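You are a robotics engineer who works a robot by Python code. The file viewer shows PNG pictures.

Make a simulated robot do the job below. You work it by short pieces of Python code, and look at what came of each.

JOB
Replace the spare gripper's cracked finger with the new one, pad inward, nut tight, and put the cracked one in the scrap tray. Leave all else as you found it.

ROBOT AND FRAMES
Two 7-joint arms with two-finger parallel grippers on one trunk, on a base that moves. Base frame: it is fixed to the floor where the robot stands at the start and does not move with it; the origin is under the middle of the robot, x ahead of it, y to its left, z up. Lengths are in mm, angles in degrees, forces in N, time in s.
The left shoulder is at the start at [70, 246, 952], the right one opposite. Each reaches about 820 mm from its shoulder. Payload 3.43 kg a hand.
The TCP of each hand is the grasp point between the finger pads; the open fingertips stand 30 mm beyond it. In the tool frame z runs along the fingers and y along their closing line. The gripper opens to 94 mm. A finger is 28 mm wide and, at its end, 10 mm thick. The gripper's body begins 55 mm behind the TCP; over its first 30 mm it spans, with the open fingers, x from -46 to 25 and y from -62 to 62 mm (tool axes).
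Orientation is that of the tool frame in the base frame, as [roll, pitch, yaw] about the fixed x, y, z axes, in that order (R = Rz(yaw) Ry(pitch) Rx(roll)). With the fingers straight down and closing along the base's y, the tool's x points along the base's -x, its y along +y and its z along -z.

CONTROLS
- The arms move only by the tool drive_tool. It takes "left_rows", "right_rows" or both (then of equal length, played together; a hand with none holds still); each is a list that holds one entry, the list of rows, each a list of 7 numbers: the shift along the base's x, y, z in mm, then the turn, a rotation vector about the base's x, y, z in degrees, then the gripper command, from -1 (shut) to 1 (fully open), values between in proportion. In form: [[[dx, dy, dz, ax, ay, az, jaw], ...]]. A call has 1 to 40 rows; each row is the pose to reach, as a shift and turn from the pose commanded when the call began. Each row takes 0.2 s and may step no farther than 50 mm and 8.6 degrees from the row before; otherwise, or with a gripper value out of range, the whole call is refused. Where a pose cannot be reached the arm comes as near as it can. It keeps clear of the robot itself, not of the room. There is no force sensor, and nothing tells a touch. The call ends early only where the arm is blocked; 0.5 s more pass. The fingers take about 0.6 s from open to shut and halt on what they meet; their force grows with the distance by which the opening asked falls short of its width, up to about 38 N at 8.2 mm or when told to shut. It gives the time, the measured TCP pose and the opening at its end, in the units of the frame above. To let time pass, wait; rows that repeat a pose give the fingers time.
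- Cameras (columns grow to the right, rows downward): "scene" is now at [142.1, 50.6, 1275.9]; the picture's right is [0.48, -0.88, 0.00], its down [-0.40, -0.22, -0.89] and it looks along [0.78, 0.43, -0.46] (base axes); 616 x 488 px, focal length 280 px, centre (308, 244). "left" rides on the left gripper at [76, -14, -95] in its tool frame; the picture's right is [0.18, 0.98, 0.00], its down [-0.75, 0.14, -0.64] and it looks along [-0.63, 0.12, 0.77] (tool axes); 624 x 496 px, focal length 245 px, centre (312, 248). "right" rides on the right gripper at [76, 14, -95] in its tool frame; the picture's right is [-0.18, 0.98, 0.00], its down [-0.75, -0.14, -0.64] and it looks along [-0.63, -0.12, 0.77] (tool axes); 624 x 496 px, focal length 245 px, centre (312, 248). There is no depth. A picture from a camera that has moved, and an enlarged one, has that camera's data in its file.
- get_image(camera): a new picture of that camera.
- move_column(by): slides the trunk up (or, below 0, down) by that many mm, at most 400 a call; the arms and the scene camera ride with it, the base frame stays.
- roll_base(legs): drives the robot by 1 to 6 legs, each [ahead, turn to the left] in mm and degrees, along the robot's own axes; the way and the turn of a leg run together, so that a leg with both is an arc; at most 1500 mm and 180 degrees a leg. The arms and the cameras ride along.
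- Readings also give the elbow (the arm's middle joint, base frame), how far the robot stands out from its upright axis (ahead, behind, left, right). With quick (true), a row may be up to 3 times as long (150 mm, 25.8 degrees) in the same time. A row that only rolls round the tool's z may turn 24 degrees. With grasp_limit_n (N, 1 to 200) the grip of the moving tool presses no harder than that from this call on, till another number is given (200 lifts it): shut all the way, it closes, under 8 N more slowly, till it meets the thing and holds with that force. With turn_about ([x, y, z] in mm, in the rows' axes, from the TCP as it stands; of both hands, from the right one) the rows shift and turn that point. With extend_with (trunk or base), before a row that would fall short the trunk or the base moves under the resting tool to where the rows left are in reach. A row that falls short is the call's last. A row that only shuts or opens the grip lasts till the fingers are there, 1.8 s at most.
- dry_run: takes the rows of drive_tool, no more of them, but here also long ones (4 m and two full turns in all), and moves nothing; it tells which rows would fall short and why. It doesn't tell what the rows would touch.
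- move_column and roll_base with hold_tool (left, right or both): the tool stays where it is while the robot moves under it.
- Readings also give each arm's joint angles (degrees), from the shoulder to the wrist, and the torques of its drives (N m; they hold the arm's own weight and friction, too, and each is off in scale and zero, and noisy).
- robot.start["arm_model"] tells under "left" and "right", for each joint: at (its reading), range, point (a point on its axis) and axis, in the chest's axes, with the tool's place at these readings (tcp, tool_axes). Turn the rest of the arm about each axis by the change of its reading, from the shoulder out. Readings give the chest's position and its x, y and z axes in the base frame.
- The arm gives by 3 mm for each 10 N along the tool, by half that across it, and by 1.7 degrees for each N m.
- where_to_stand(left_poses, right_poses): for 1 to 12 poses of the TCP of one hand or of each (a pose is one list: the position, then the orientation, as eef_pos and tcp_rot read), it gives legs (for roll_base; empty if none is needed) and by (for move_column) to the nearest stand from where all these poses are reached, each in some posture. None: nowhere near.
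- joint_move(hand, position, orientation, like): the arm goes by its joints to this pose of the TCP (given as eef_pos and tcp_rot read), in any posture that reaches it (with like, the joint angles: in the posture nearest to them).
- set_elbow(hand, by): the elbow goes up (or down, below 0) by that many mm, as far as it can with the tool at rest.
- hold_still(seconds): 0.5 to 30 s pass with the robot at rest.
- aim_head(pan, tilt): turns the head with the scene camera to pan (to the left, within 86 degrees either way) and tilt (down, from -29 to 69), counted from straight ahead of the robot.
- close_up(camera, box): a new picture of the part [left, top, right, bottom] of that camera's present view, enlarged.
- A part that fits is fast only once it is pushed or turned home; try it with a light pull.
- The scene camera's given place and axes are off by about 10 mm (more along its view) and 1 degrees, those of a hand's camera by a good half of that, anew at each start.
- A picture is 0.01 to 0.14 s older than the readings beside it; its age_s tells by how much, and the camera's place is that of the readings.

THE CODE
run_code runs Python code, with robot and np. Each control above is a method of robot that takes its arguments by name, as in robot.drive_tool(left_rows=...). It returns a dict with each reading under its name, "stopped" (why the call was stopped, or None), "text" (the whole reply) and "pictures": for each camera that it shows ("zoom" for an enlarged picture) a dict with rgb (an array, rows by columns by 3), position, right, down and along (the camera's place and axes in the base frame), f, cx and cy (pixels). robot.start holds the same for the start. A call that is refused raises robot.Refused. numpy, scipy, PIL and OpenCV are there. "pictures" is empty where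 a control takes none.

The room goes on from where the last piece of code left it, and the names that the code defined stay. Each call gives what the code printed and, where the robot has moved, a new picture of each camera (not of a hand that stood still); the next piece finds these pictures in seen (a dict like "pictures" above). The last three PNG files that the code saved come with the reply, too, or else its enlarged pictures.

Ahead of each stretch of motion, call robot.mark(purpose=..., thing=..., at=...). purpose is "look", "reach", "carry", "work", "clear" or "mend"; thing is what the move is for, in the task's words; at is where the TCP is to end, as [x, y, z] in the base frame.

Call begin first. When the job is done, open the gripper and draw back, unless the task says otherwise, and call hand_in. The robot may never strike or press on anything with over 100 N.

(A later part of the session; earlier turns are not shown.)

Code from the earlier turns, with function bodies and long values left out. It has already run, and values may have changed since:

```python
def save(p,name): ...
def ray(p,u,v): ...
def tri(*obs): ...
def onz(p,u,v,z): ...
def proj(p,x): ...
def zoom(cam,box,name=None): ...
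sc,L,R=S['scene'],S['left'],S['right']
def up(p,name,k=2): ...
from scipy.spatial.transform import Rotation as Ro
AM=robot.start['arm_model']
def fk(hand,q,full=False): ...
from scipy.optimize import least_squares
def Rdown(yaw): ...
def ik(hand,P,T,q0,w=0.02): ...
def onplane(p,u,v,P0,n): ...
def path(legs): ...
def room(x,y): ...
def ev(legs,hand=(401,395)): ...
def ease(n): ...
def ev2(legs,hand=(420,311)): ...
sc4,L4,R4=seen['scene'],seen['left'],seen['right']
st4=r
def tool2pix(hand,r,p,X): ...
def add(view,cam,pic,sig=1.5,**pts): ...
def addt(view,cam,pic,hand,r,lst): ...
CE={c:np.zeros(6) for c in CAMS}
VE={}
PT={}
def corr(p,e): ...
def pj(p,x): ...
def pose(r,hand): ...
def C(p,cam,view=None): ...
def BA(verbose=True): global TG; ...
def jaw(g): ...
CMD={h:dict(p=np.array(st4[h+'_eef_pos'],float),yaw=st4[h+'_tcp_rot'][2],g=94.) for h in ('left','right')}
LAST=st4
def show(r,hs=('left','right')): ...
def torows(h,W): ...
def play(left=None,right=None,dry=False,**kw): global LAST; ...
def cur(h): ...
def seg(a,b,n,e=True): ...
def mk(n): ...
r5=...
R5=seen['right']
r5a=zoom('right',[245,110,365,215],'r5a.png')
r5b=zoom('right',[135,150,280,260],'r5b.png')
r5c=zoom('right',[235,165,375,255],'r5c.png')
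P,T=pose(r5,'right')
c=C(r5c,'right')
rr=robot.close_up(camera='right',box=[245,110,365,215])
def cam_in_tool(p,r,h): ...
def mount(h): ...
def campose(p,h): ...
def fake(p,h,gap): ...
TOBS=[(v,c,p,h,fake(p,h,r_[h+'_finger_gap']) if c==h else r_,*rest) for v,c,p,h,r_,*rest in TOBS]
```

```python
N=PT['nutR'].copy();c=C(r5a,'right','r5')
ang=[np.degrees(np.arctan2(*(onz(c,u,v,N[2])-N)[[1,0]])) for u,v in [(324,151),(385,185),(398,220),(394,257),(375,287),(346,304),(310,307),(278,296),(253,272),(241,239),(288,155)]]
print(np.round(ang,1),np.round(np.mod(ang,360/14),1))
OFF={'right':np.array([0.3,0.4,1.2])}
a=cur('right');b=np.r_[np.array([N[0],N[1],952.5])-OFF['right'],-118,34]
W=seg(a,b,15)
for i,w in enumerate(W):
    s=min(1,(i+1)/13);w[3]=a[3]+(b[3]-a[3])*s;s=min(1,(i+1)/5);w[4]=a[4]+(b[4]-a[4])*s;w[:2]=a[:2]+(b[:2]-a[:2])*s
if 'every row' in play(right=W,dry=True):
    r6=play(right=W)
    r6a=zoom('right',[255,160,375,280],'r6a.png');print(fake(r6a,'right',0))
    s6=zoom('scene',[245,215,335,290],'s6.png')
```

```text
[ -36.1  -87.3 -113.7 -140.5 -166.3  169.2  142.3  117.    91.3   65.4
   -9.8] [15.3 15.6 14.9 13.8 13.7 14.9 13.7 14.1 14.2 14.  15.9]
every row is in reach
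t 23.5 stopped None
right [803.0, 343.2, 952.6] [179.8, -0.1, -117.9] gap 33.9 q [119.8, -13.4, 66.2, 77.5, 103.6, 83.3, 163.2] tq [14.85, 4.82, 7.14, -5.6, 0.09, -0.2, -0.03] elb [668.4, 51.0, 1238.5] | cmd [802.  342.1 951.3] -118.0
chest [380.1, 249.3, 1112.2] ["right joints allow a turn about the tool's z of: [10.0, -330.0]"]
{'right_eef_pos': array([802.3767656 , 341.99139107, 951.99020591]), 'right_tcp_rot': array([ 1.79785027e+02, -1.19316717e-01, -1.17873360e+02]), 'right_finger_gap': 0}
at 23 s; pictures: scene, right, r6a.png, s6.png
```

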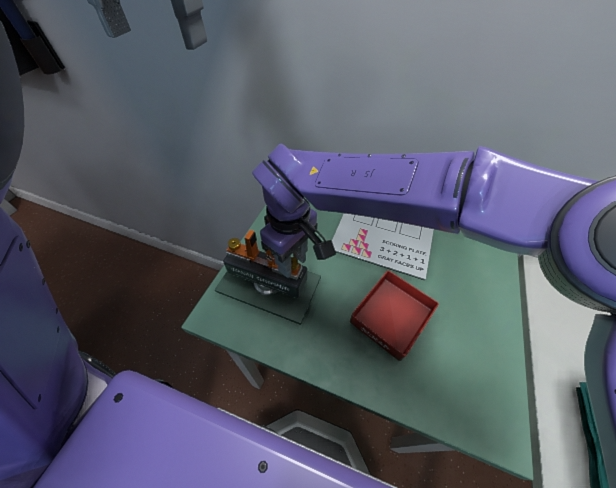

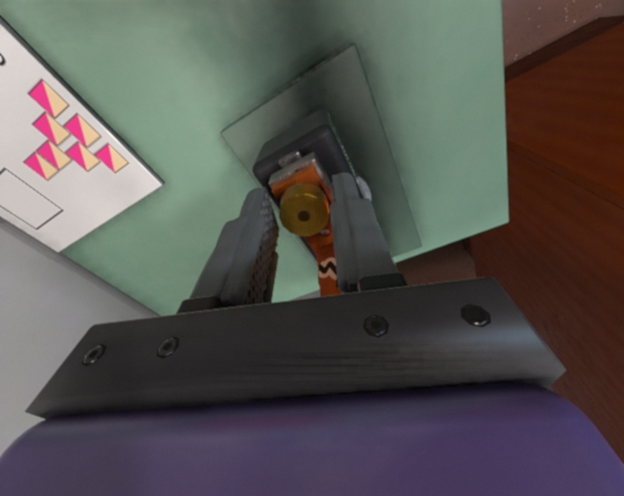

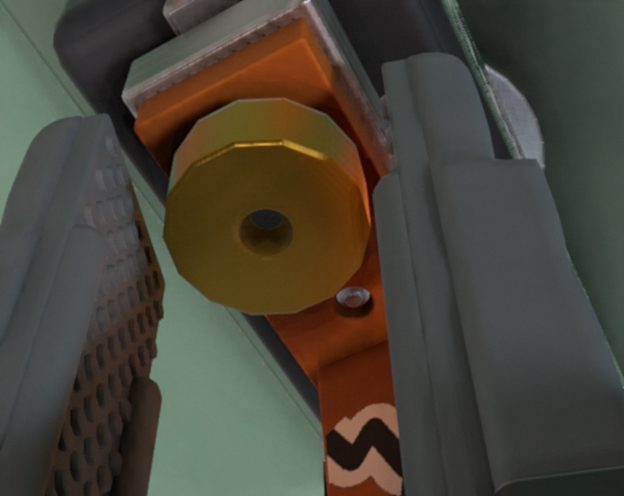

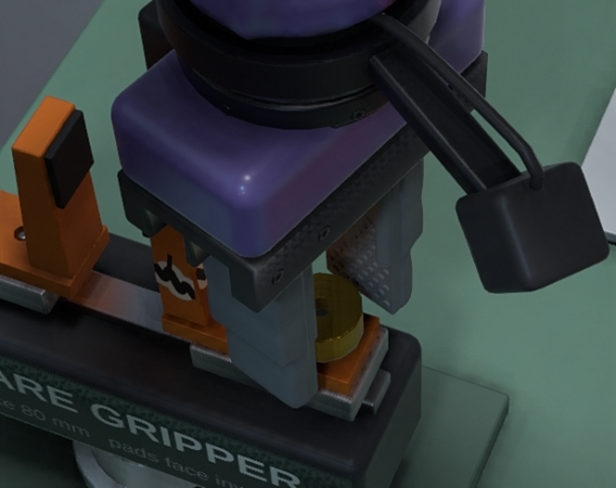

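```python
def toolcam(p,h):
    m,M=mount(h);q=dict(p);q.update(position=m,right=M[:,0],down=M[:,1],along=M[:,2]);return corr(q,CE[h])
tc=toolcam(r6a,'right')
for zz in (16,17,18,19): 
    rim=[onz(tc,u,v,zz) for u,v in [(261,141),(304,144),(342,165),(366,201),(368,244),(349,283),(312,309),(263,315),(217,301),(181,270),(164,228),(179,182),(220,150)]]
    rim=np.array(rim);f=least_squares(lambda x:np.linalg.norm(rim[:,:2]-x[:2],axis=1)-x[2],[0,0,13]);print(zz,onz(tc,266,231,zz),f.x.round(2),np.abs(f.fun).max().round(2))
print([pj(tc,[sx*TG[0],sy*(33.9/2+TG[1]),TG[2]]).round(0) for sx in (1,-1) for sy in (-1,1)])
rim=np.array([onz(c,u,v,N[2]) for u,v in [(324,151),(385,185),(398,220),(394,257),(375,287),(346,304),(310,307),(278,296),(253,272),(241,239),(288,155)]]);f=least_squares(lambda x:np.linalg.norm(rim[:,:2]-x[:2],axis=1)-x[2],[802,342,13]);print(f.x)
add('r6','right',r6a,nutR=(266,231),pinR=(353,298))
addt('r6','right',r6a,'right',fake(r6a,'right',33.9),[(1,-1,109,113),(1,1,383,63),(-1,-1,164,288)])
BA(False);print(PT['nutR'],PT['pinR'],CE['right'],VE['r6'])
```

```text
16 [ 1.3  0.7 16. ] [ 1.01  1.01 12.59] 0.26
17 [ 0.7  0.6 17. ] [ 0.39  0.86 12.72] 0.26
18 [ 0.1  0.4 18. ] [-0.24  0.72 12.82] 0.3
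19 [-0.5  0.3 19. ] [-0.87  0.58 12.96] 0.28
[array([109., 113.]), array([380.,  64.]), array([167., 285.]), array([407., 247.])]
[801.86460521 342.52173457  12.75521072]
[802.07170165 342.48087105 934.07913936] [806.50981306 367.98624449 917.61196626] [ 4.85111488e+00  2.82866534e+00  9.89432373e+00 -2.93053529e-03
 -1.27018550e-01  1.33503805e-01] [ 0.07616865  0.37711869 -0.01215768 -0.04208683  0.01099052  0.00366579]
at 23 s; pictures: none, as the robot has not moved
```

```python
robot.mark(purpose='work',thing="nut of the cracked finger (unscrew)",at=[802.,342.5,952.])
a=cur('right');b=a.copy();b[:2]=[801.4,342.3];b[4]=26
c_=b.copy();c_[4]=0
r7=play(right=[b,c_,c_])
d=c_.copy();d[3]+=36
r7=play(right=seg(c_,d,5))
r7a=zoom('right',[255,160,375,280],'r7a.png');print(fake(r7a,'right',0))
s7=zoom('scene',[205,195,335,298],'s7.png')
```

```text
t 24.7 stopped None
right [800.9, 342.9, 951.4] [-180.0, 0.1, -117.9] gap 23.4 q [119.9, -13.2, 66.3, 78.0, 103.4, 82.9, 163.9] tq [14.74, 4.13, 7.29, -5.05, 0.56, 0.25, -0.16] elb [667.2, 50.5, 1238.6] | cmd [801.4 342.3 951.3] -118.0
chest [380.4, 249.3, 1112.2] ["right joints allow a turn about the tool's z of: [10.0, -330.0]"]
t 26.2 stopped None
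right [801.0, 342.8, 951.5] [-180.0, 0.0, -81.9] gap 23.3 q [119.2, -12.8, 67.1, 78.1, 102.0, 83.8, 127.9] tq [14.27, 3.94, 7.34, -5.14, 0.52, 0.44, -0.13] elb [671.0, 45.6, 1235.3] | cmd [801.4 342.3 951.3] -82.0
chest [379.1, 248.8, 1111.5] ["right joints allow a turn about the tool's z of: [40.0, -300.0]"]
{'right_eef_pos': array([803.26545091, 342.73088408, 952.61091307]), 'right_tcp_rot': array([-1.79966453e+02,  1.98249693e-03, -8.20333129e+01]), 'right_finger_gap': 0}
at 26 s; pictures: scene, right, r7a.png, s7.png
```

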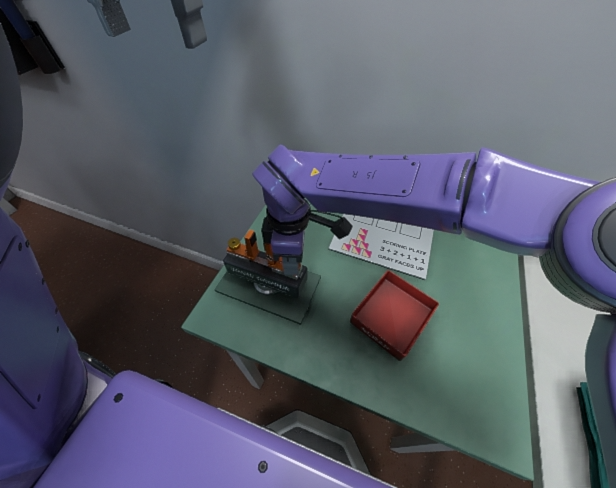

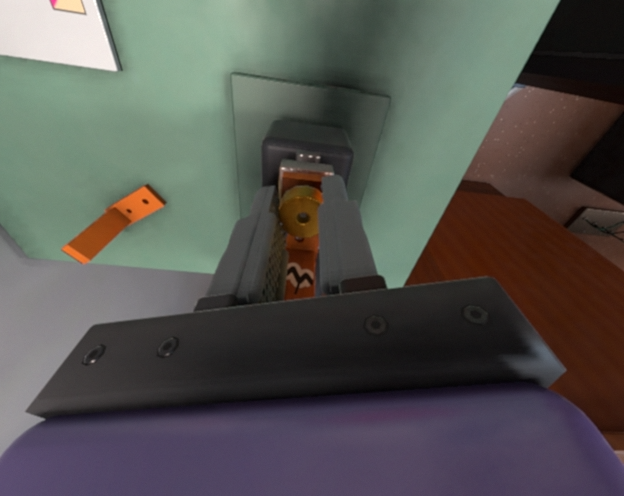

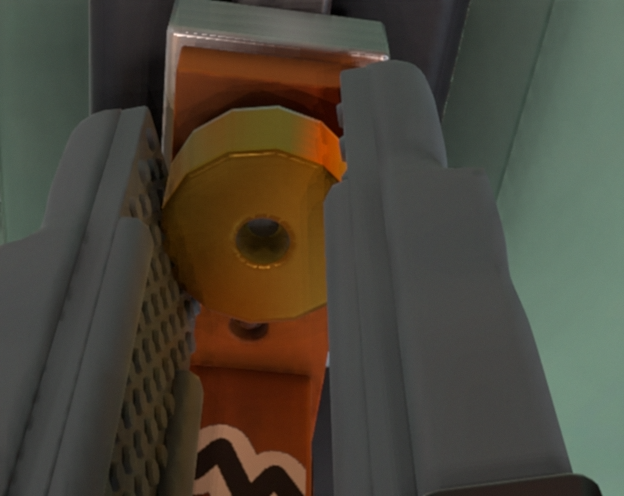

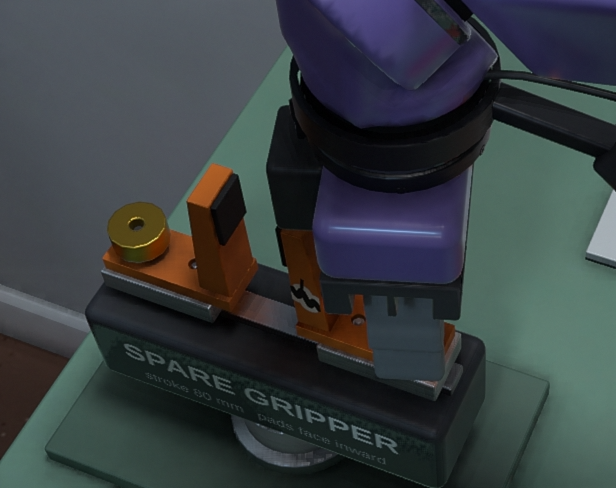

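```python
def spin(h,dyaw,dz=0,step=21,g=None):
    a=cur(h);n=int(np.ceil(abs(dyaw)/step))+1
    w=np.ones(n);w[0]=w[-1]=.5;s=np.cumsum(w)/w.sum();W=[]
    for k in s:
        q=a.copy();q[3]+=dyaw*k;q[2]+=dz*k
        if g is not None:q[4]=g
        W.append(q)
    return W
try: r8=play(right=spin('right',295,1.2))
except robot.Refused as e:
    print('refused',e);r8=play(right=spin('right',295,0))
r8a=zoom('right',[255,160,375,280],'r8a.png');print(fake(r8a,'right',0))
s8=zoom('scene',[245,215,335,290],'s8.png')
```

```text
t 29.9 stopped None
right [802.0, 343.1, 952.3] [-179.9, 0.1, -146.7] gap 23.3 q [113.8, -10.9, 72.3, 78.0, 92.2, 89.1, -166.5] tq [15.24, 2.61, 8.61, -3.59, 0.71, -0.1, -0.11] elb [681.1, 38.7, 1218.0] | cmd [801.4 342.3 952.5] 213.0
chest [380.4, 248.9, 1111.7] ["right joints allow a turn about the tool's z of: [340.0, 0.0]"]
{'right_eef_pos': array([801.82124329, 343.81647916, 952.66476092]), 'right_tcp_rot': array([-1.79952485e+02,  4.01047276e-02, -1.46694949e+02]), 'right_finger_gap': 0}
at 30 s; pictures: scene, right, r8a.png, s8.png
```

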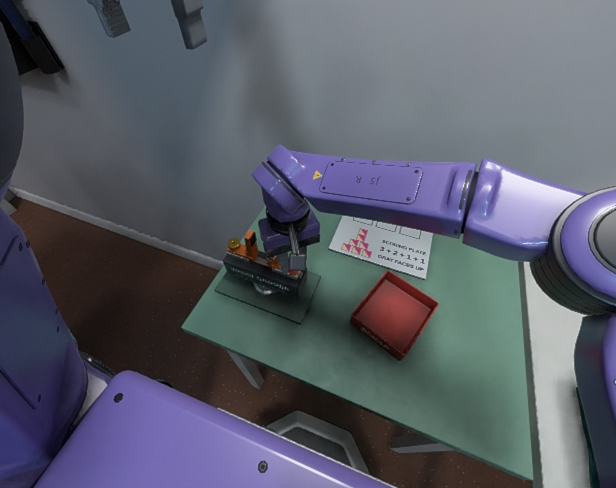

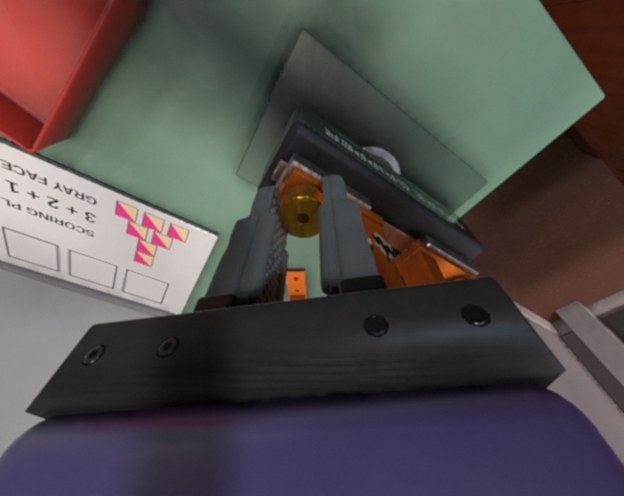

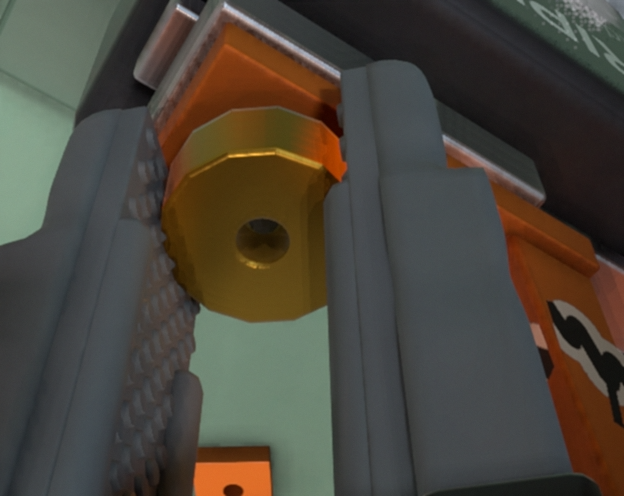

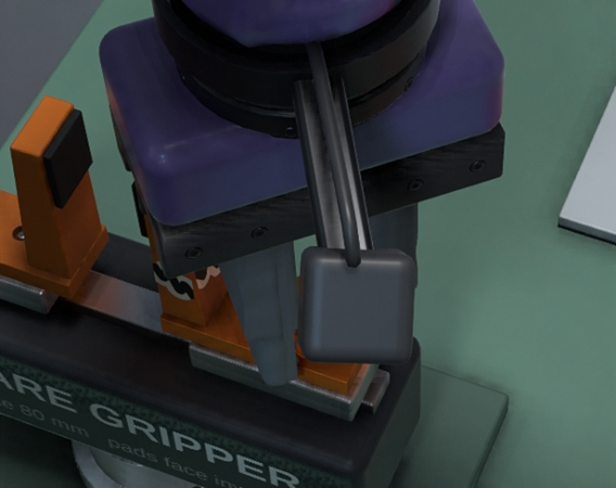

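```python
def rewind(h,dyaw,dz=0,g=33):
    a=cur(h);o=a.copy();o[4]=g
    W=spin(h,dyaw,dz,step=23.5,g=g)
    r=play(**{h:[o]});return play(**{h:spin(h,dyaw,dz,step=23.5,g=g)})
r9=rewind('right',-331)
r9a=zoom('right',[255,160,375,280],'r9a.png');print(fake(r9a,'right',0))
s9=zoom('scene',[245,215,335,290],'s9.png')
```

```text
t 30.9 stopped None
right [800.2, 343.7, 952.2] [-179.9, 0.0, -147.0] gap 33.2 q [113.9, -10.8, 72.3, 78.2, 92.3, 89.2, -166.3] tq [15.15, 3.48, 8.08, -5.31, 0.19, -0.14, -0.04] elb [681.9, 39.8, 1216.1] | cmd [801.4 342.3 952.5] 213.0
chest [379.9, 249.2, 1111.7] ["right joints allow a turn about the tool's z of: [340.0, 0.0]"]
t 34.6 stopped None
right [802.3, 343.6, 951.2] [-179.8, 0.1, -118.0] gap 33.2 q [120.4, -13.4, 66.1, 78.1, 103.9, 82.6, 164.0] tq [15.17, 4.41, 7.26, -6.23, 0.18, -0.13, -0.02] elb [664.0, 49.8, 1243.3] | cmd [801.4 342.3 952.5] -118.0
chest [380.0, 249.2, 1112.1] ["right joints allow a turn about the tool's z of: [10.0, -330.0]"]
{'right_eef_pos': array([802.33954805, 344.64771403, 953.34664498]), 'right_tcp_rot': array([-1.79841715e+02,  8.10943991e-02, -1.17930625e+02]), 'right_finger_gap': 0}
at 35 s; pictures: scene, right, r9a.png, s9.png
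```

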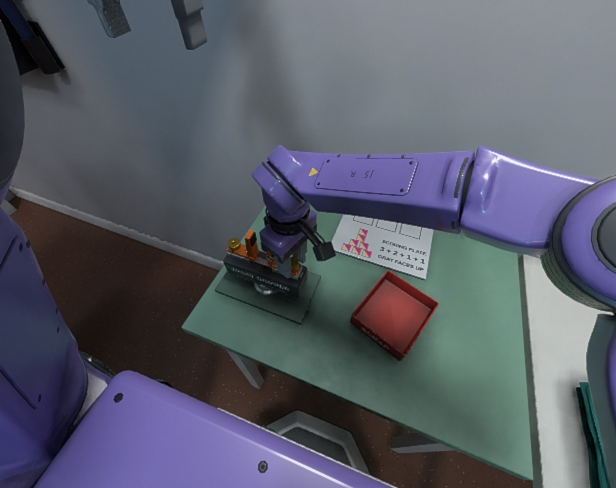

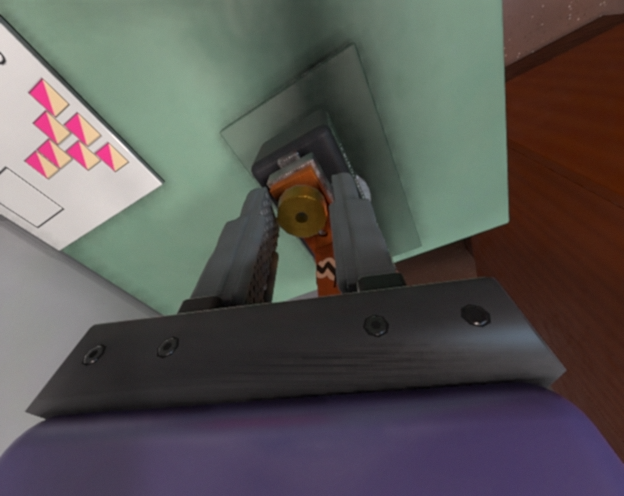

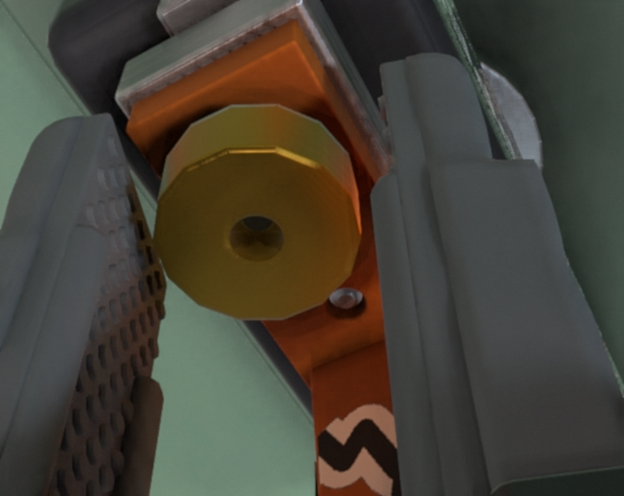

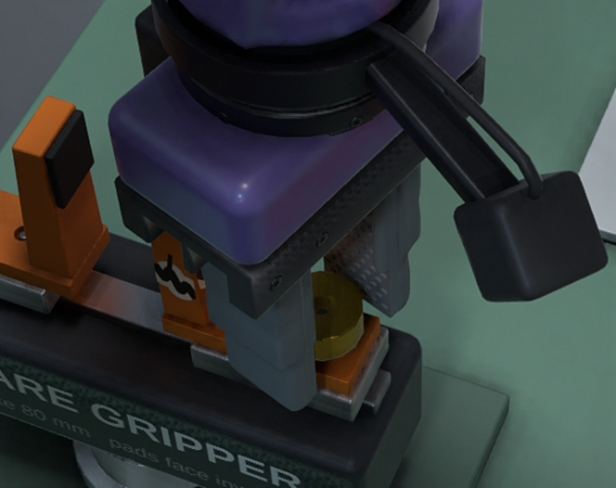

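```python
import cv2
def gray(p): return cv2.cvtColor(np.asarray(p['rgb']).astype('uint8'),cv2.COLOR_RGB2GRAY).astype('float32')
def match(p0,box,p1,rng=60):
    x0,y0,x1,y1=box;t=gray(p0)[y0:y1,x0:x1];m=cv2.matchTemplate(gray(p1),t,cv2.TM_CCOEFF_NORMED)
    _,mx,_,(u,v)=cv2.minMaxLoc(m)
    du=dv=0
    if 0<u<m.shape[1]-1: du=0.5*(m[v,u-1]-m[v,u+1])/(m[v,u-1]-2*m[v,u]+m[v,u+1])
    if 0<v<m.shape[0]-1: dv=0.5*(m[v-1,u]-m[v+1,u])/(m[v-1,u]-2*m[v,u]+m[v+1,u])
    return round(float(u+du-x0-(p1['cx']-p0['cx'])),1),round(float(v+dv-y0-(p1['cy']-p0['cy'])),1),round(mx,2)
def stroke(dyaw,dz,**kw):
    a=cur('right');a[4]=0
    return play(right=[a]+spin('right',dyaw,dz,step=23.5,g=0),**kw)
def back(dyaw,dz,g=32):
    a=cur('right');a[4]=g
    return play(right=[a]+spin('right',dyaw,dz,step=23.5,g=g))
def endview(name):
    p=zoom('right',[255,145,375,265],name)
    print('foot',match(r8a,(140,0,330,100),p),'nut',match(r8a,(215,140,320,300),p),'z cam',fake(p,'right',0)['right_eef_pos'].round(1));return p
BIAS=2.0
r10=stroke(331,1.15+BIAS);e10=endview('e10.png')
```

```text
t 38.8 stopped None
right [802.6, 343.2, 953.3] [180.0, -0.1, -146.9] gap 24.6 q [113.5, -10.8, 72.6, 77.9, 91.7, 89.6, -166.5] tq [18.71, 5.8, 10.83, -6.68, -0.17, -0.51, -0.14] elb [682.2, 38.0, 1217.1] | cmd [801.4 342.3 955.6] 213.0
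chest [379.8, 249.5, 1112.7] ["right joints allow a turn about the tool's z of: [340.0, 0.0]"]
foot (-0.0, -4.0, 0.98) nut (-0.1, -1.9, 0.94) z cam [801. 344. 954.]
at 39 s; pictures: scene, right, e10.png
```

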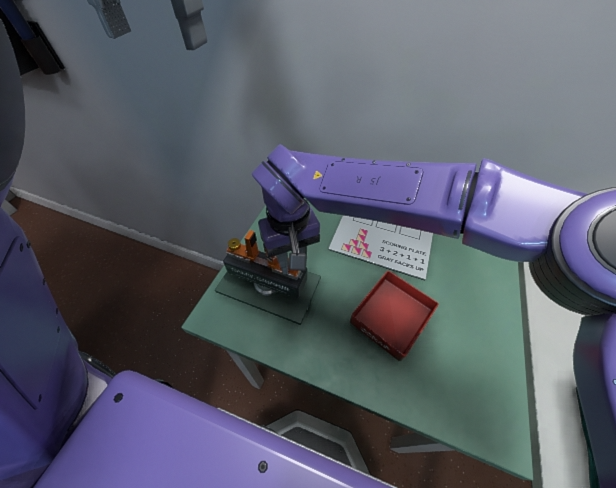

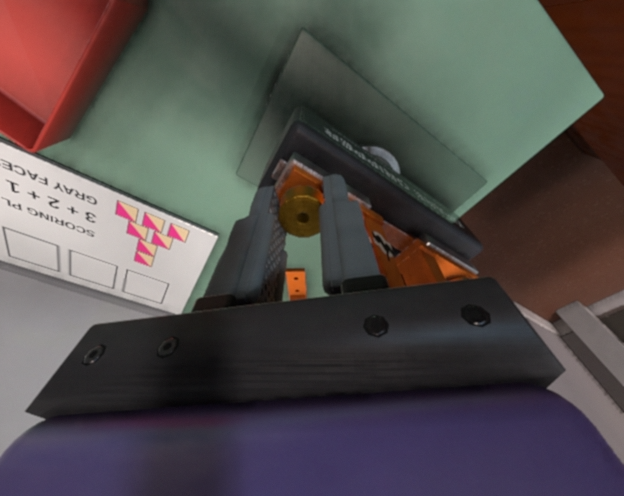

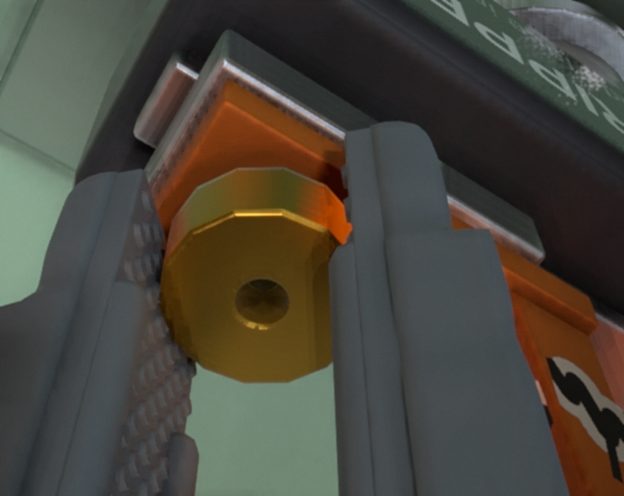

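```python
K=2;PITCH=0.95;prev=-4.0
def unscrew_cycle():
    global K,prev
    back(-331,951.3+PITCH*K-CMD['right']['p'][2])
    r=stroke(331,PITCH+BIAS);K+=1
    p=zoom('right',[255,145,375,265],'e.png')
    f=match(r8a,(140,0,330,100),p);n=match(r8a,(215,140,320,300),p);tq=r['right_joint torques']
    print('== K',K,'foot',f,'nut',n,'tq',tq[0]+tq[2],'z',r['right_eef_pos'][2],fake(p,'right',0)['right_eef_pos'][2].round(1))
    free=(prev-f[1]>7) or tq[0]+tq[2]<25.5 or r['stopped'];prev=f[1];return free,p
for i in range(2):
    free,pe=unscrew_cycle()
    if free: break
```

```text
t 43.0 stopped None
right [802.6, 342.1, 952.6] [-179.8, 0.0, -118.2] gap 32.6 q [119.8, -12.9, 66.7, 78.2, 102.6, 83.5, 164.1] tq [15.56, 4.57, 7.18, -5.71, 0.18, -0.13, -0.05] elb [667.7, 48.5, 1239.8] | cmd [801.4 342.3 953.2] -118.0
chest [378.3, 249.3, 1111.0] ["right joints allow a turn about the tool's z of: [10.0, -330.0]"]
t 47.2 stopped None
right [799.8, 341.5, 954.3] [-179.7, -0.3, -147.1] gap 24.6 q [113.3, -10.7, 73.1, 78.0, 91.0, 90.3, -166.5] tq [19.02, 5.2, 10.53, -7.02, -0.06, -0.32, -0.12] elb [682.1, 36.3, 1214.8] | cmd [801.4 342.3 956.2] 213.0
chest [378.6, 249.4, 1111.1] ["right joints allow a turn about the tool's z of: [340.0, 0.0]"]
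== K 3 foot (2.7, 2.9, 0.98) nut (2.0, 8.1, 0.92) tq 29.549999999999997 z 954.3 954.4
t 51.4 stopped None
right [803.7, 342.7, 954.4] [-179.8, -0.1, -118.1] gap 31.6 q [120.1, -13.1, 66.5, 78.0, 103.2, 83.3, 163.8] tq [15.27, 4.66, 7.1, -6.13, 0.21, -0.17, -0.08] elb [667.7, 50.3, 1238.1] | cmd [801.4 342.3 954.2] -118.0
chest [380.4, 248.4, 1111.1] ["right joints allow a turn about the tool's z of: [10.0, -330.0]"]
t 55.6 stopped None
right [801.0, 342.6, 955.0] [-179.9, 0.0, -146.8] gap 23.3 q [113.9, -10.9, 72.5, 77.9, 92.1, 89.6, -166.6] tq [18.12, 5.08, 9.83, -6.2, -0.03, -0.39, -0.13] elb [679.9, 35.8, 1216.2] | cmd [801.4 342.3 957.1] 213.0
chest [380.6, 248.4, 1111.6] ["right joints allow a turn about the tool's z of: [340.0, 0.0]"]
== K 4 foot (2.1, -6.0, 0.98) nut (0.2, 1.2, 0.88) tq 27.950000000000003 z 955.0 955.1
at 56 s; pictures: scene, e.png
```

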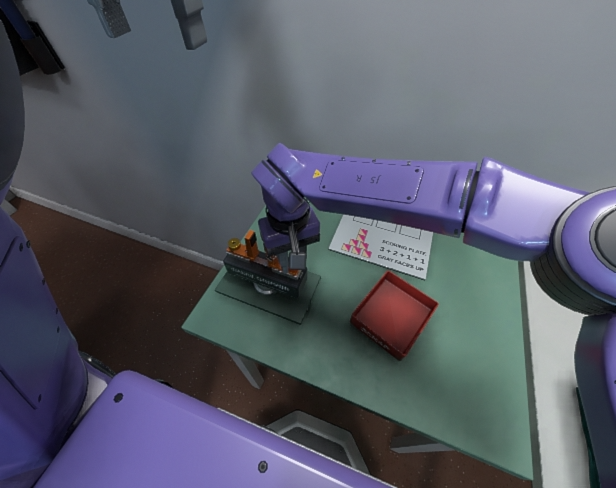

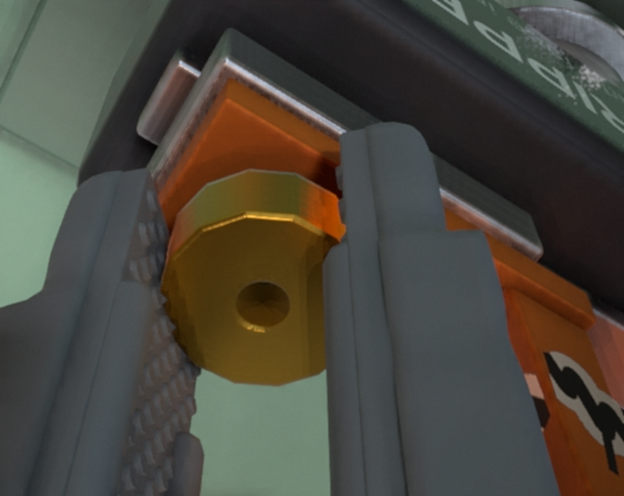

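```python
prev=-7.2;PITCH=0.92;LOG=[]
def unscrew_cycle():
    global K,prev
    back(-331,951.3+PITCH*K-CMD['right']['p'][2])
    r=stroke(331,PITCH+BIAS);K+=1
    p=zoom('right',[255,145,375,265],'e.png')
    f=match(r8a,(140,0,330,100),p);n=match(r8a,(215,140,320,300),p);tq=r['right_joint torques'];rel=f[1]-n[1]
    print('== K',K,'foot',f,'nut',n,'rel',round(rel,1),'tq',round(tq[0]+tq[2],1),'z',r['right_eef_pos'][2],fake(p,'right',0)['right_eef_pos'][2].round(1))
    LOG.append((K,rel,r,p))
    free=(prev-rel>5.5) or tq[0]+tq[2]<25.5 or r['stopped'];prev=rel;return free,p
for i in range(3):
    free,pe=unscrew_cycle()
    if free: break
```

```text
t 59.8 stopped None
right [799.5, 343.5, 953.9] [180.0, -0.1, -117.8] gap 32.0 q [120.2, -12.9, 66.8, 78.1, 103.1, 83.6, 163.6] tq [15.09, 4.64, 7.15, -6.18, 0.19, -0.13, -0.03] elb [668.8, 48.4, 1237.6] | cmd [801.4 342.3 955. ] -118.0
chest [380.2, 250.3, 1110.0] ["right joints allow a turn about the tool's z of: [10.0, -330.0]"]
t 64.1 stopped None
right [801.9, 343.2, 956.9] [179.9, 0.2, -146.8] gap 24.5 q [113.9, -10.5, 73.1, 78.0, 91.7, 89.9, -166.7] tq [16.13, 4.43, 8.44, -5.09, 0.05, -0.32, -0.07] elb [683.7, 38.9, 1217.9] | cmd [801.4 342.3 957.9] 213.0
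chest [380.1, 250.1, 1110.3] ["right joints allow a turn about the tool's z of: [340.0, 0.0]"]
== K 5 foot (1.3, -13.1, 0.97) nut (1.2, 3.7, 0.86) rel -16.8 tq 24.6 z 956.9 955.6
at 64 s; pictures: scene, e.png
```

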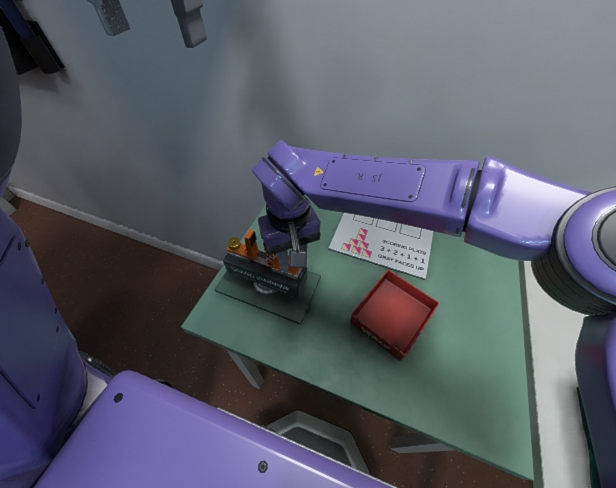

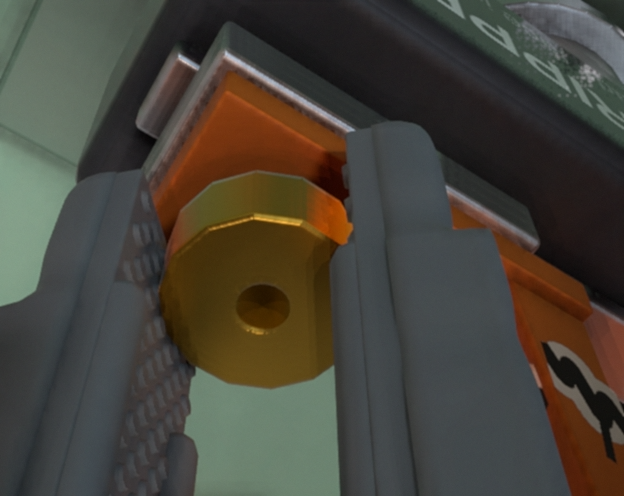

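```python
NUTFREE=cur('right').copy();e_free=pe
robot.mark(purpose='carry',thing='nut (off the stud, kept in the right hand)',at=[715.,-90.,1060.])
a=cur('right');b=a.copy();b[2]+=22
r11=play(right=seg(a,b,5))
e11=zoom('right',[255,125,375,265],'e11.png');s11=zoom('scene',[245,215,335,290],'s11.png')
cs=C(sc4,'scene','s4')
tz=zoom('scene',[340,262,450,368],'tz.png')
F=(PT['cFI']+PT['cFO']+PT['cNI']+PT['cNO'])/4;print('F',F)
ax=PT['nutL']-PT['nutR'];AX=np.degrees(np.arctan2(ax[1],ax[0]));print('axis',AX)
```

```text
t 65.6 stopped None
right [801.7, 342.6, 980.5] [179.9, 0.4, -146.9] gap 24.5 q [116.2, -9.9, 74.6, 77.7, 92.4, 92.5, -168.3] tq [15.94, 3.94, 8.52, -5.1, 0.28, -0.05, -0.12] elb [675.0, 35.8, 1224.9] | cmd [801.4 342.3 979.9] 213.0
chest [380.3, 250.2, 1110.3] ["right joints allow a turn about the tool's z of: [340.0, 0.0]"]
F [810.0772243  386.78321495 982.03166097]
axis 79.87796235780269
at 66 s; pictures: scene, right, e11.png, s11.png, tz.png
```

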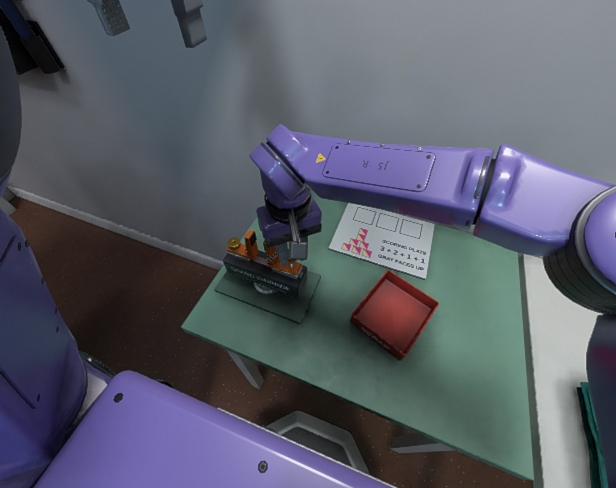

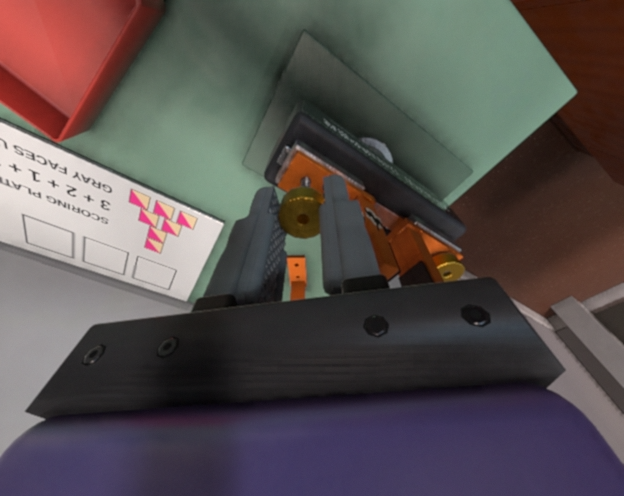

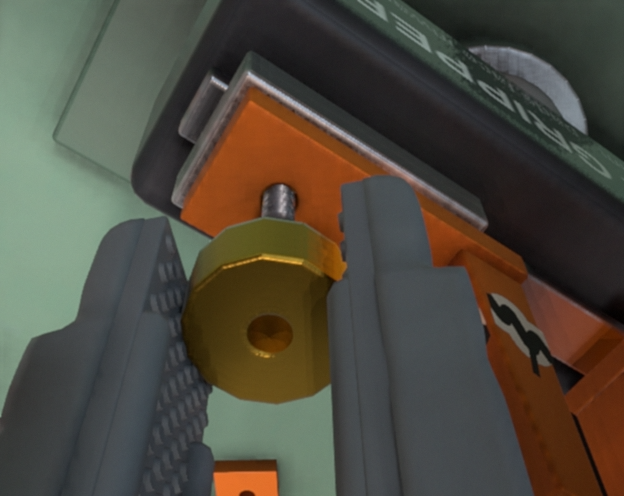

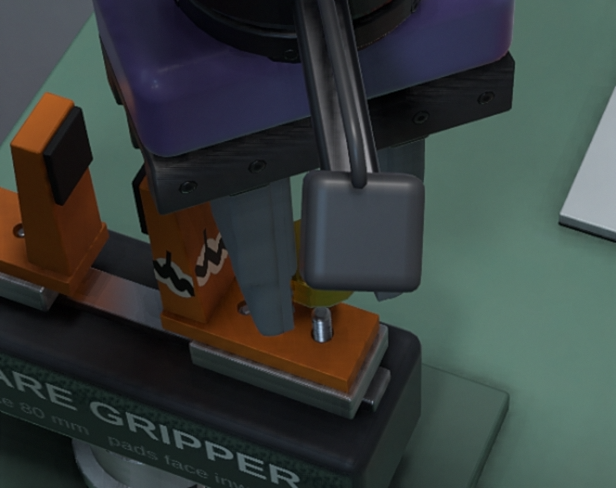

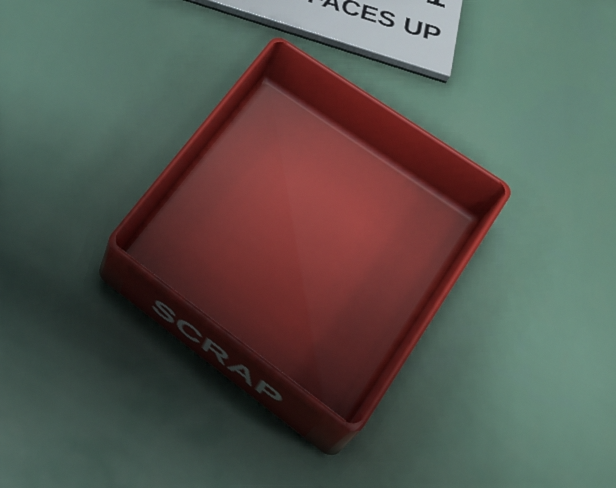

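```python
ct=C(tz,'scene');cr=C(R4,'right','r4');cl=C(L4,'left','l4')
TR=[tri((ct,*a_),(cr,*b_)) for a_,b_ in [((111,237),(306,61)),((277,39),(296,149)),((510,190),(234,137)),((359,428),(232,46))]];print(TR)
print('floor',onz(ct,266,78,803),onz(ct,474,220,803),'bottom',onz(ct,100,277,800),onz(ct,335,454,800))
TRAY=np.mean([t[0] for t in TR],axis=0);print(TRAY)
NT=(PT['nTIL']+PT['nTIR']+PT['nTOL']+PT['nTOR'])/4;dn=PT['nS']-PT['nB'];print('NT',NT,np.degrees(np.arctan2(dn[1],dn[0])))
print(LAST['left_eef_pos'],LAST['left_tcp_rot'],LAST['left_joint angles'])
YF=AX+180
hov=np.r_[F[:2],1045,YF,45];gr=np.r_[F[:2],982,YF,40]
play(left=seg(cur('left'),hov,14)+[gr],dry=True)
ch=np.array(LAST['chest position']);CA=np.array(LAST['chest axes'])
q=np.array(LAST['left_joint angles'])
for nm,P,yw in [('hov',hov[:3],YF),('gr',gr[:3],YF),('tray',[*TRAY[:2],875],230),('new',NT,203.5)]:
    print(nm,ik('left',CA@(np.array(P)-ch),CA@Rdown(yw),q))
play(right=seg(cur('right'),[715,-90,1060,213,0],12),dry=True)
```

```text
[(array([755.2, 206.9, 852.5]), [0.9, 0.9]), (array([884.6, 135.6, 839.3]), [0.5, 0.5]), (array([821.5,  27. , 840.8]), [1.0, 1.0]), (array([697.3,  97.4, 840.9]), [1.0, 1.0])]
floor [883.4 132.5 803. ] [822.8  29.2 803. ] bottom [757.9 206.4 800. ] [697.8  95.4 800. ]
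[789.65  116.725 843.375]
NT [1021.86234746  414.03934683  868.96488231] 23.659494115987023
[839.3, 494.4, 1317.1] [180.0, 0.0, 171.6] [169.7, -19.5, -37.7, 74.8, 74.7, -137.2, 22.5]
left hand would fall short: row 1, 2, 3, 4, 5, 6, 7, 8, 9, 10, 11, 12, 13, 14, 15 (row 1: the arm would meet the robot's body; short by 12.0 mm and 4.0 degrees; the last pose is in reach with the trunk moved by -200.0 mm; with extend_with the robot looks for a place from which the rows are in reach)
hov (array([170., -23.,  -5., 114.,  49., -79.,  95.]), 25.8, array([145., 136., 259.]))
gr (array([170., -23.,  -0., 124.,  46., -59.,  87.]), 3.0, array([145., 133., 258.]))
tray (array([138., -23.,  36.,  92.,   0., -50., 122.]), 0.1, array([260., 117., 178.]))
new (array([115., -23., -35.,  71.,  68., -72.,  27.]), 0.0, array([328., 149.,  94.]))
right hand would fall short: row 7, 8, 9, 10, 11, 12 (row 7: joint 7 at its end (1 is at the shoulder); short by 48.0 mm and 2.0 degrees; another posture of the arm reaches the last pose; with extend_with the robot looks for a place from which the rows are in reach)
at 66 s; pictures: scene
```

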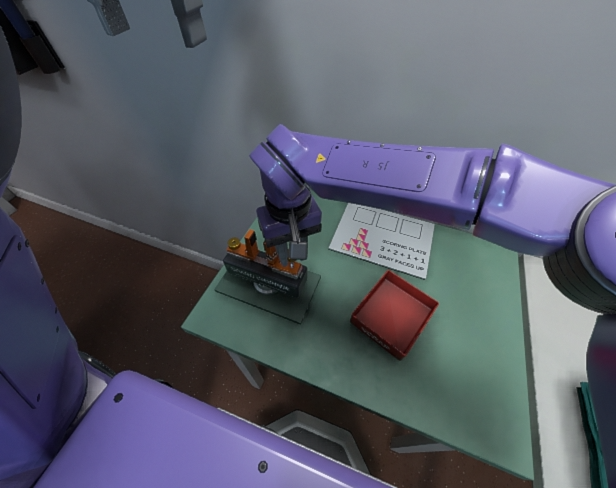

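```python
def ik_el(hand,P,T,q0,j,val):
    rg=np.array(AM[hand]['range']);q0=np.clip(q0,rg[:,0]+.5,rg[:,1]-.5)
    def f(q):
        p,t=fk(hand,q);return np.r_[p-P,np.degrees(Ro.from_matrix(t@T.T).as_rotvec())*3,q[j]-val]
    r=least_squares(f,q0,bounds=(rg[:,0],rg[:,1]));p,t,pts=fk(hand,r.x,True)
    return r.x.round(0),round(float(np.linalg.norm(r.fun[:6])),1),(CA.T@pts[3]+ch).round(0)
for nm,P,yw in [('hov',[*F[:2],1075],YF),('gr',gr[:3],YF),('tray',[*TRAY[:2],875],215),('new',NT,203.5)]:
    q=np.array([150,0,-60,100,80,-100,90.])
    for j2 in (-15,0,15,30,45):
        s=ik_el('left',CA@(np.array(P)-ch),CA@Rdown(yw),q,1,j2);q=s[0];print(nm,s)
play(right=seg(cur('right'),[715,-90,1060,175,0],12),dry=True)
```

```text
hov (array([170., -23.,  -8., 109.,  52., -88.,  99.]), 33.7, array([ 544.,  364., 1369.]))
hov (array([170.,  19.,  21., 114.,  -0., -81., 140.]), 15.6, array([ 572.,  556., 1379.]))
hov (array([170.,  25.,  24., 116.,  -6., -82., 146.]), 7.5, array([ 574.,  584., 1369.]))
hov (array([170.,  30.,  26., 118., -10., -83., 150.]), 0.2, array([ 575.,  607., 1358.]))
hov (array([158.,  45.,  42., 118., -20., -96., 167.]), 0.0, array([ 615.,  657., 1304.]))
gr (array([170., -15.,   3., 124.,  34., -55.,  95.]), 2.3, array([ 551.,  399., 1381.]))
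gr (array([169.,  -0.,   9., 125.,  11., -52., 112.]), 0.0, array([ 567.,  467., 1389.]))
gr (array([166.,  15.,  15., 125., -10., -56., 132.]), 0.0, array([ 590.,  536., 1377.]))
gr (array([160.,  30.,  23., 125., -26., -65., 149.]), 0.0, array([ 616.,  601., 1343.]))
gr (array([149.,  45.,  37., 125., -36., -80., 165.]), 0.0, array([ 643.,  655., 1285.]))
tray (array([131., -15.,  43.,  92., -17., -55., 120.]), 0.0, array([ 690.,  358., 1276.]))
tray (array([112.,  -0.,  61.,  92., -45., -74., 144.]), 0.0, array([ 752.,  418., 1208.]))
tray (array([  83.,    8.,   90.,   92.,  -63., -108.,  162.]), 1.9, array([ 773.,  455., 1073.]))
tray (array([  83.,   10.,   90.,   94.,  -64., -106.,  161.]), 6.0, array([ 773.,  461., 1073.]))
tray (array([  83.,   11.,   90.,   95.,  -64., -105.,  160.]), 10.1, array([ 773.,  467., 1073.]))
new (array([120., -15., -22.,  71.,  50., -65.,  32.]), 0.0, array([ 732.,  382., 1226.]))
new (array([123.,  -0.,  -2.,  71.,  18., -61.,  46.]), 0.0, array([ 742.,  447., 1242.]))
new (array([121.,  15.,  18.,  71., -11., -64.,  64.]), 0.0, array([ 749.,  512., 1229.]))
new (array([111.,  30.,  45.,  71., -37., -78.,  81.]), 0.0, array([ 753.,  572., 1183.]))
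new (array([  85.,   40.,   90.,   72.,  -61., -102.,   96.]), 1.8, array([ 747.,  609., 1087.]))
every row is in reach
at 66 s; pictures: scene
```

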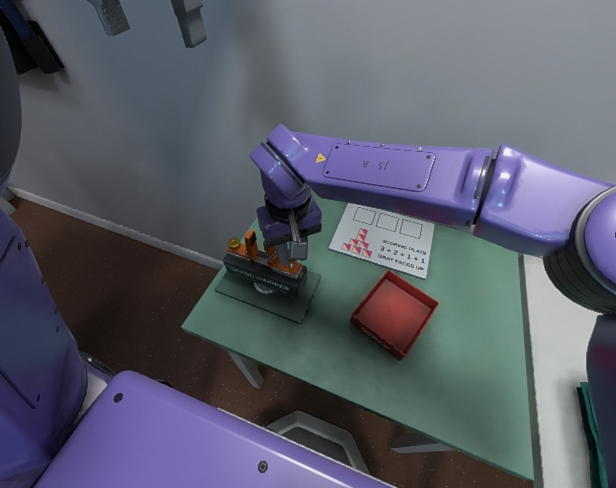

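```python
r12=play(right=seg(cur('right'),[715,-90,1050,175,0],14))
hov=np.r_[F[:2],1040,YF,94]
qh=ik_el('left',CA@(hov[:3]-ch),CA@Rdown(YF),np.array([165,28,24,122,-18,-72,148.]),1,30);print(qh)
q0=np.array(r12['left_joint angles'])
for s in np.linspace(0,1,11):
    p,t,pts=fk('left',q0+(qh[0]-q0)*s,True);print((CA.T@p+ch).round(0),(CA.T@t[:,2]).round(2),(CA.T@pts[3]+ch).round(0))
e12=zoom('right',[255,145,375,265],'e12.png');print(match(e_free,(215,200,320,360),e12))
s12=zoom('scene',[262,225,322,285],'s12.png')
```

```text
t 69.2 stopped None
right [716.4, -88.7, 1048.6] [-180.0, 0.0, 174.9] gap 24.5 q [165.7, 65.7, 31.7, 125.8, 84.0, 107.1, -172.2] tq [10.51, -7.53, 7.97, -4.8, 0.2, -0.07, -0.11] elb [430.8, -268.5, 1235.1] | cmd [ 715.  -90. 1050.] 175.0
chest [379.0, 248.7, 1110.9] ["right joints allow a turn about the tool's z of: [340.0, 0.0]"]
(array([167.,  30.,  25., 121., -15., -76., 149.]), 0.0, array([ 587.,  604., 1355.]))
[ 840.  495. 1316.] [ 0. -0. -1.] [ 546.  393. 1380.]
[ 848.  505. 1272.] [-0.09 -0.03 -1.  ] [ 553.  414. 1385.]
[ 851.  509. 1228.] [-0.17 -0.04 -0.98] [ 560.  436. 1388.]
[ 850.  508. 1188.] [-0.24 -0.04 -0.97] [ 566.  457. 1389.]
[ 846.  501. 1151.] [-0.29 -0.02 -0.96] [ 571.  479. 1389.]
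[ 841.  491. 1118.] [-0.31  0.01 -0.95] [ 576.  500. 1387.]
[ 834.  476. 1091.] [-0.3   0.04 -0.95] [ 580.  521. 1383.]
[ 828.  459. 1069.] [-0.27  0.07 -0.96] [ 583.  542. 1378.]
[ 822.  437. 1053.] [-0.2   0.07 -0.98] [ 585.  563. 1372.]
[ 816.  413. 1044.] [-0.11  0.05 -0.99] [ 587.  584. 1364.]
[ 810.  385. 1041.] [-0. -0. -1.] [ 588.  604. 1355.]
(-0.6, -0.2, 0.87)
at 69 s; pictures: scene, right, e12.png, s12.png
```

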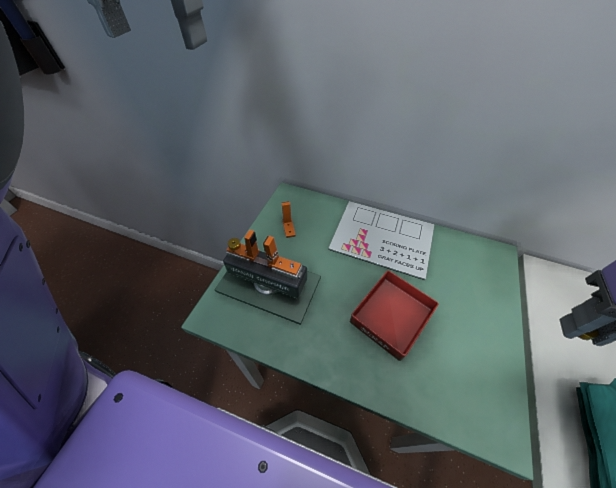

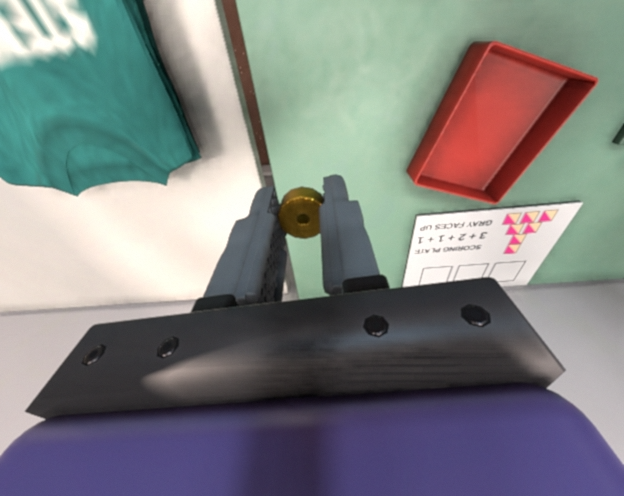

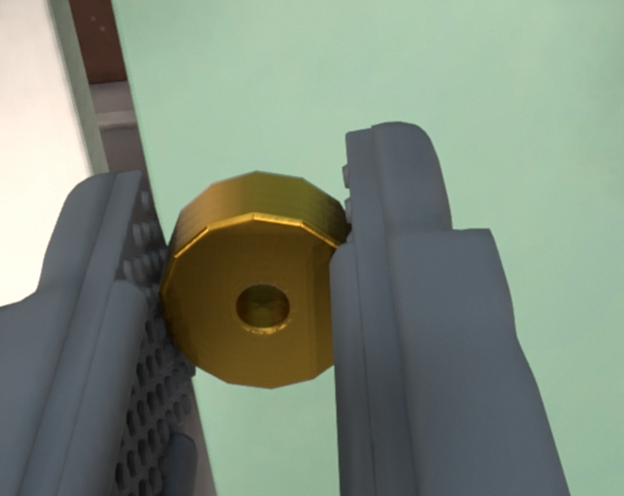

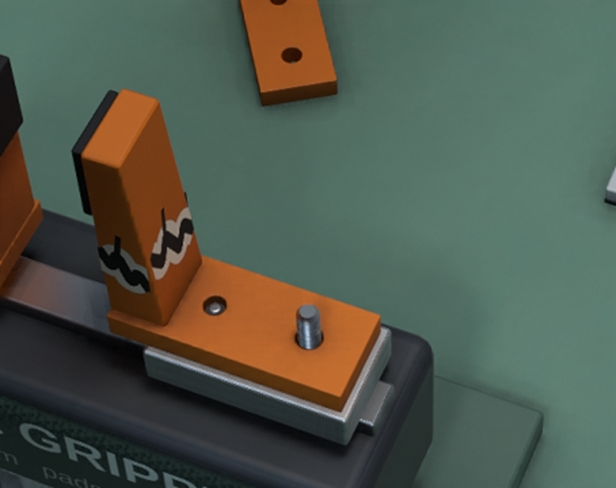

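```python
robot.mark(purpose='reach',thing='cracked finger',at=[float(F[0]),float(F[1]),982.])
r13=robot.joint_move(hand='left',position=[float(F[0]),float(F[1]),1040.],orientation=[180.,0.,float(YF-360)],like=[float(x) for x in qh[0]]);LAST=r13
CMD['left']=dict(p=np.array([F[0],F[1],1040.]),yaw=float(YF),g=94.);show(r13,['left'])
l13=zoom('left',[255,50,385,200],'l13.png');print(fake(l13,'left',0))
c=C(l13,'left');print({k:pj(c,PT[k]).round(0) for k in ('pinR','cNO','cFO','cNI','cFI')},pj(c,[*PT['nutR'][:2],918]))
```

```text
t 72.7 stopped None
left [810.9, 386.5, 1038.6] [-179.8, 0.2, -100.2] gap 93.9 q [166.7, 31.0, 25.1, 121.4, -16.5, -76.1, 149.6] tq [7.65, -2.48, 4.64, -3.39, 0.06, 0.05, -0.07] elb [587.3, 609.2, 1354.8] | cmd [ 810.1  386.8 1040. ] 259.9
chest [378.4, 248.8, 1111.7] []
{'left_eef_pos': array([ 809.32498637,  385.58808036, 1041.3732007 ]), 'left_tcp_rot': array([-1.79957803e+02,  6.32291789e-02, -1.00087208e+02]), 'left_finger_gap': 0}
{'pinR': array([315., 283.]), 'cNO': array([358., 455.]), 'cFO': array([254., 439.]), 'cNI': array([345., 495.]), 'cFI': array([247., 481.])} [338.29736751 169.0526556 ]
at 73 s; pictures: scene, left, l13.png
```

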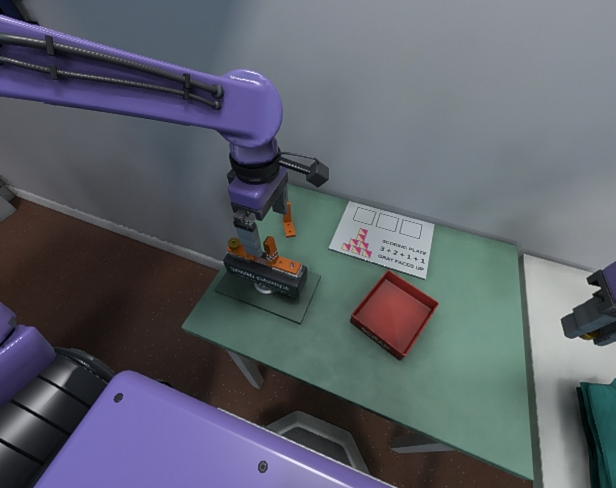

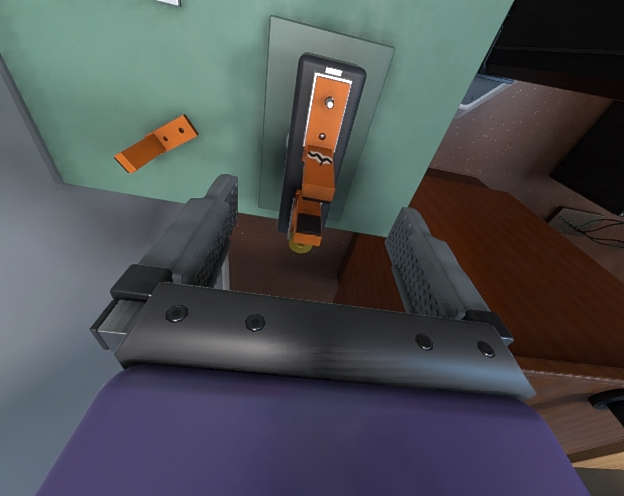

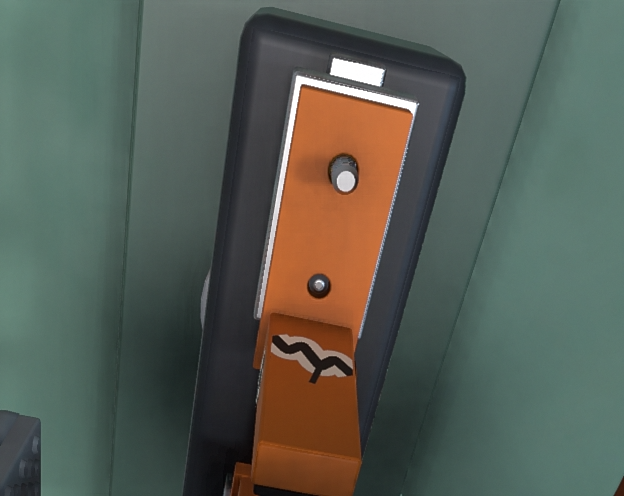

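```python
l13a=zoom('left',[285,65,370,150],'l13a.png');l13b=zoom('left',[280,150,360,225],'l13b.png');l13n=zoom('left',[105,105,210,185],'l13n.png')
```

```text
at 73 s; pictures: l13a.png, l13b.png, l13n.png
```

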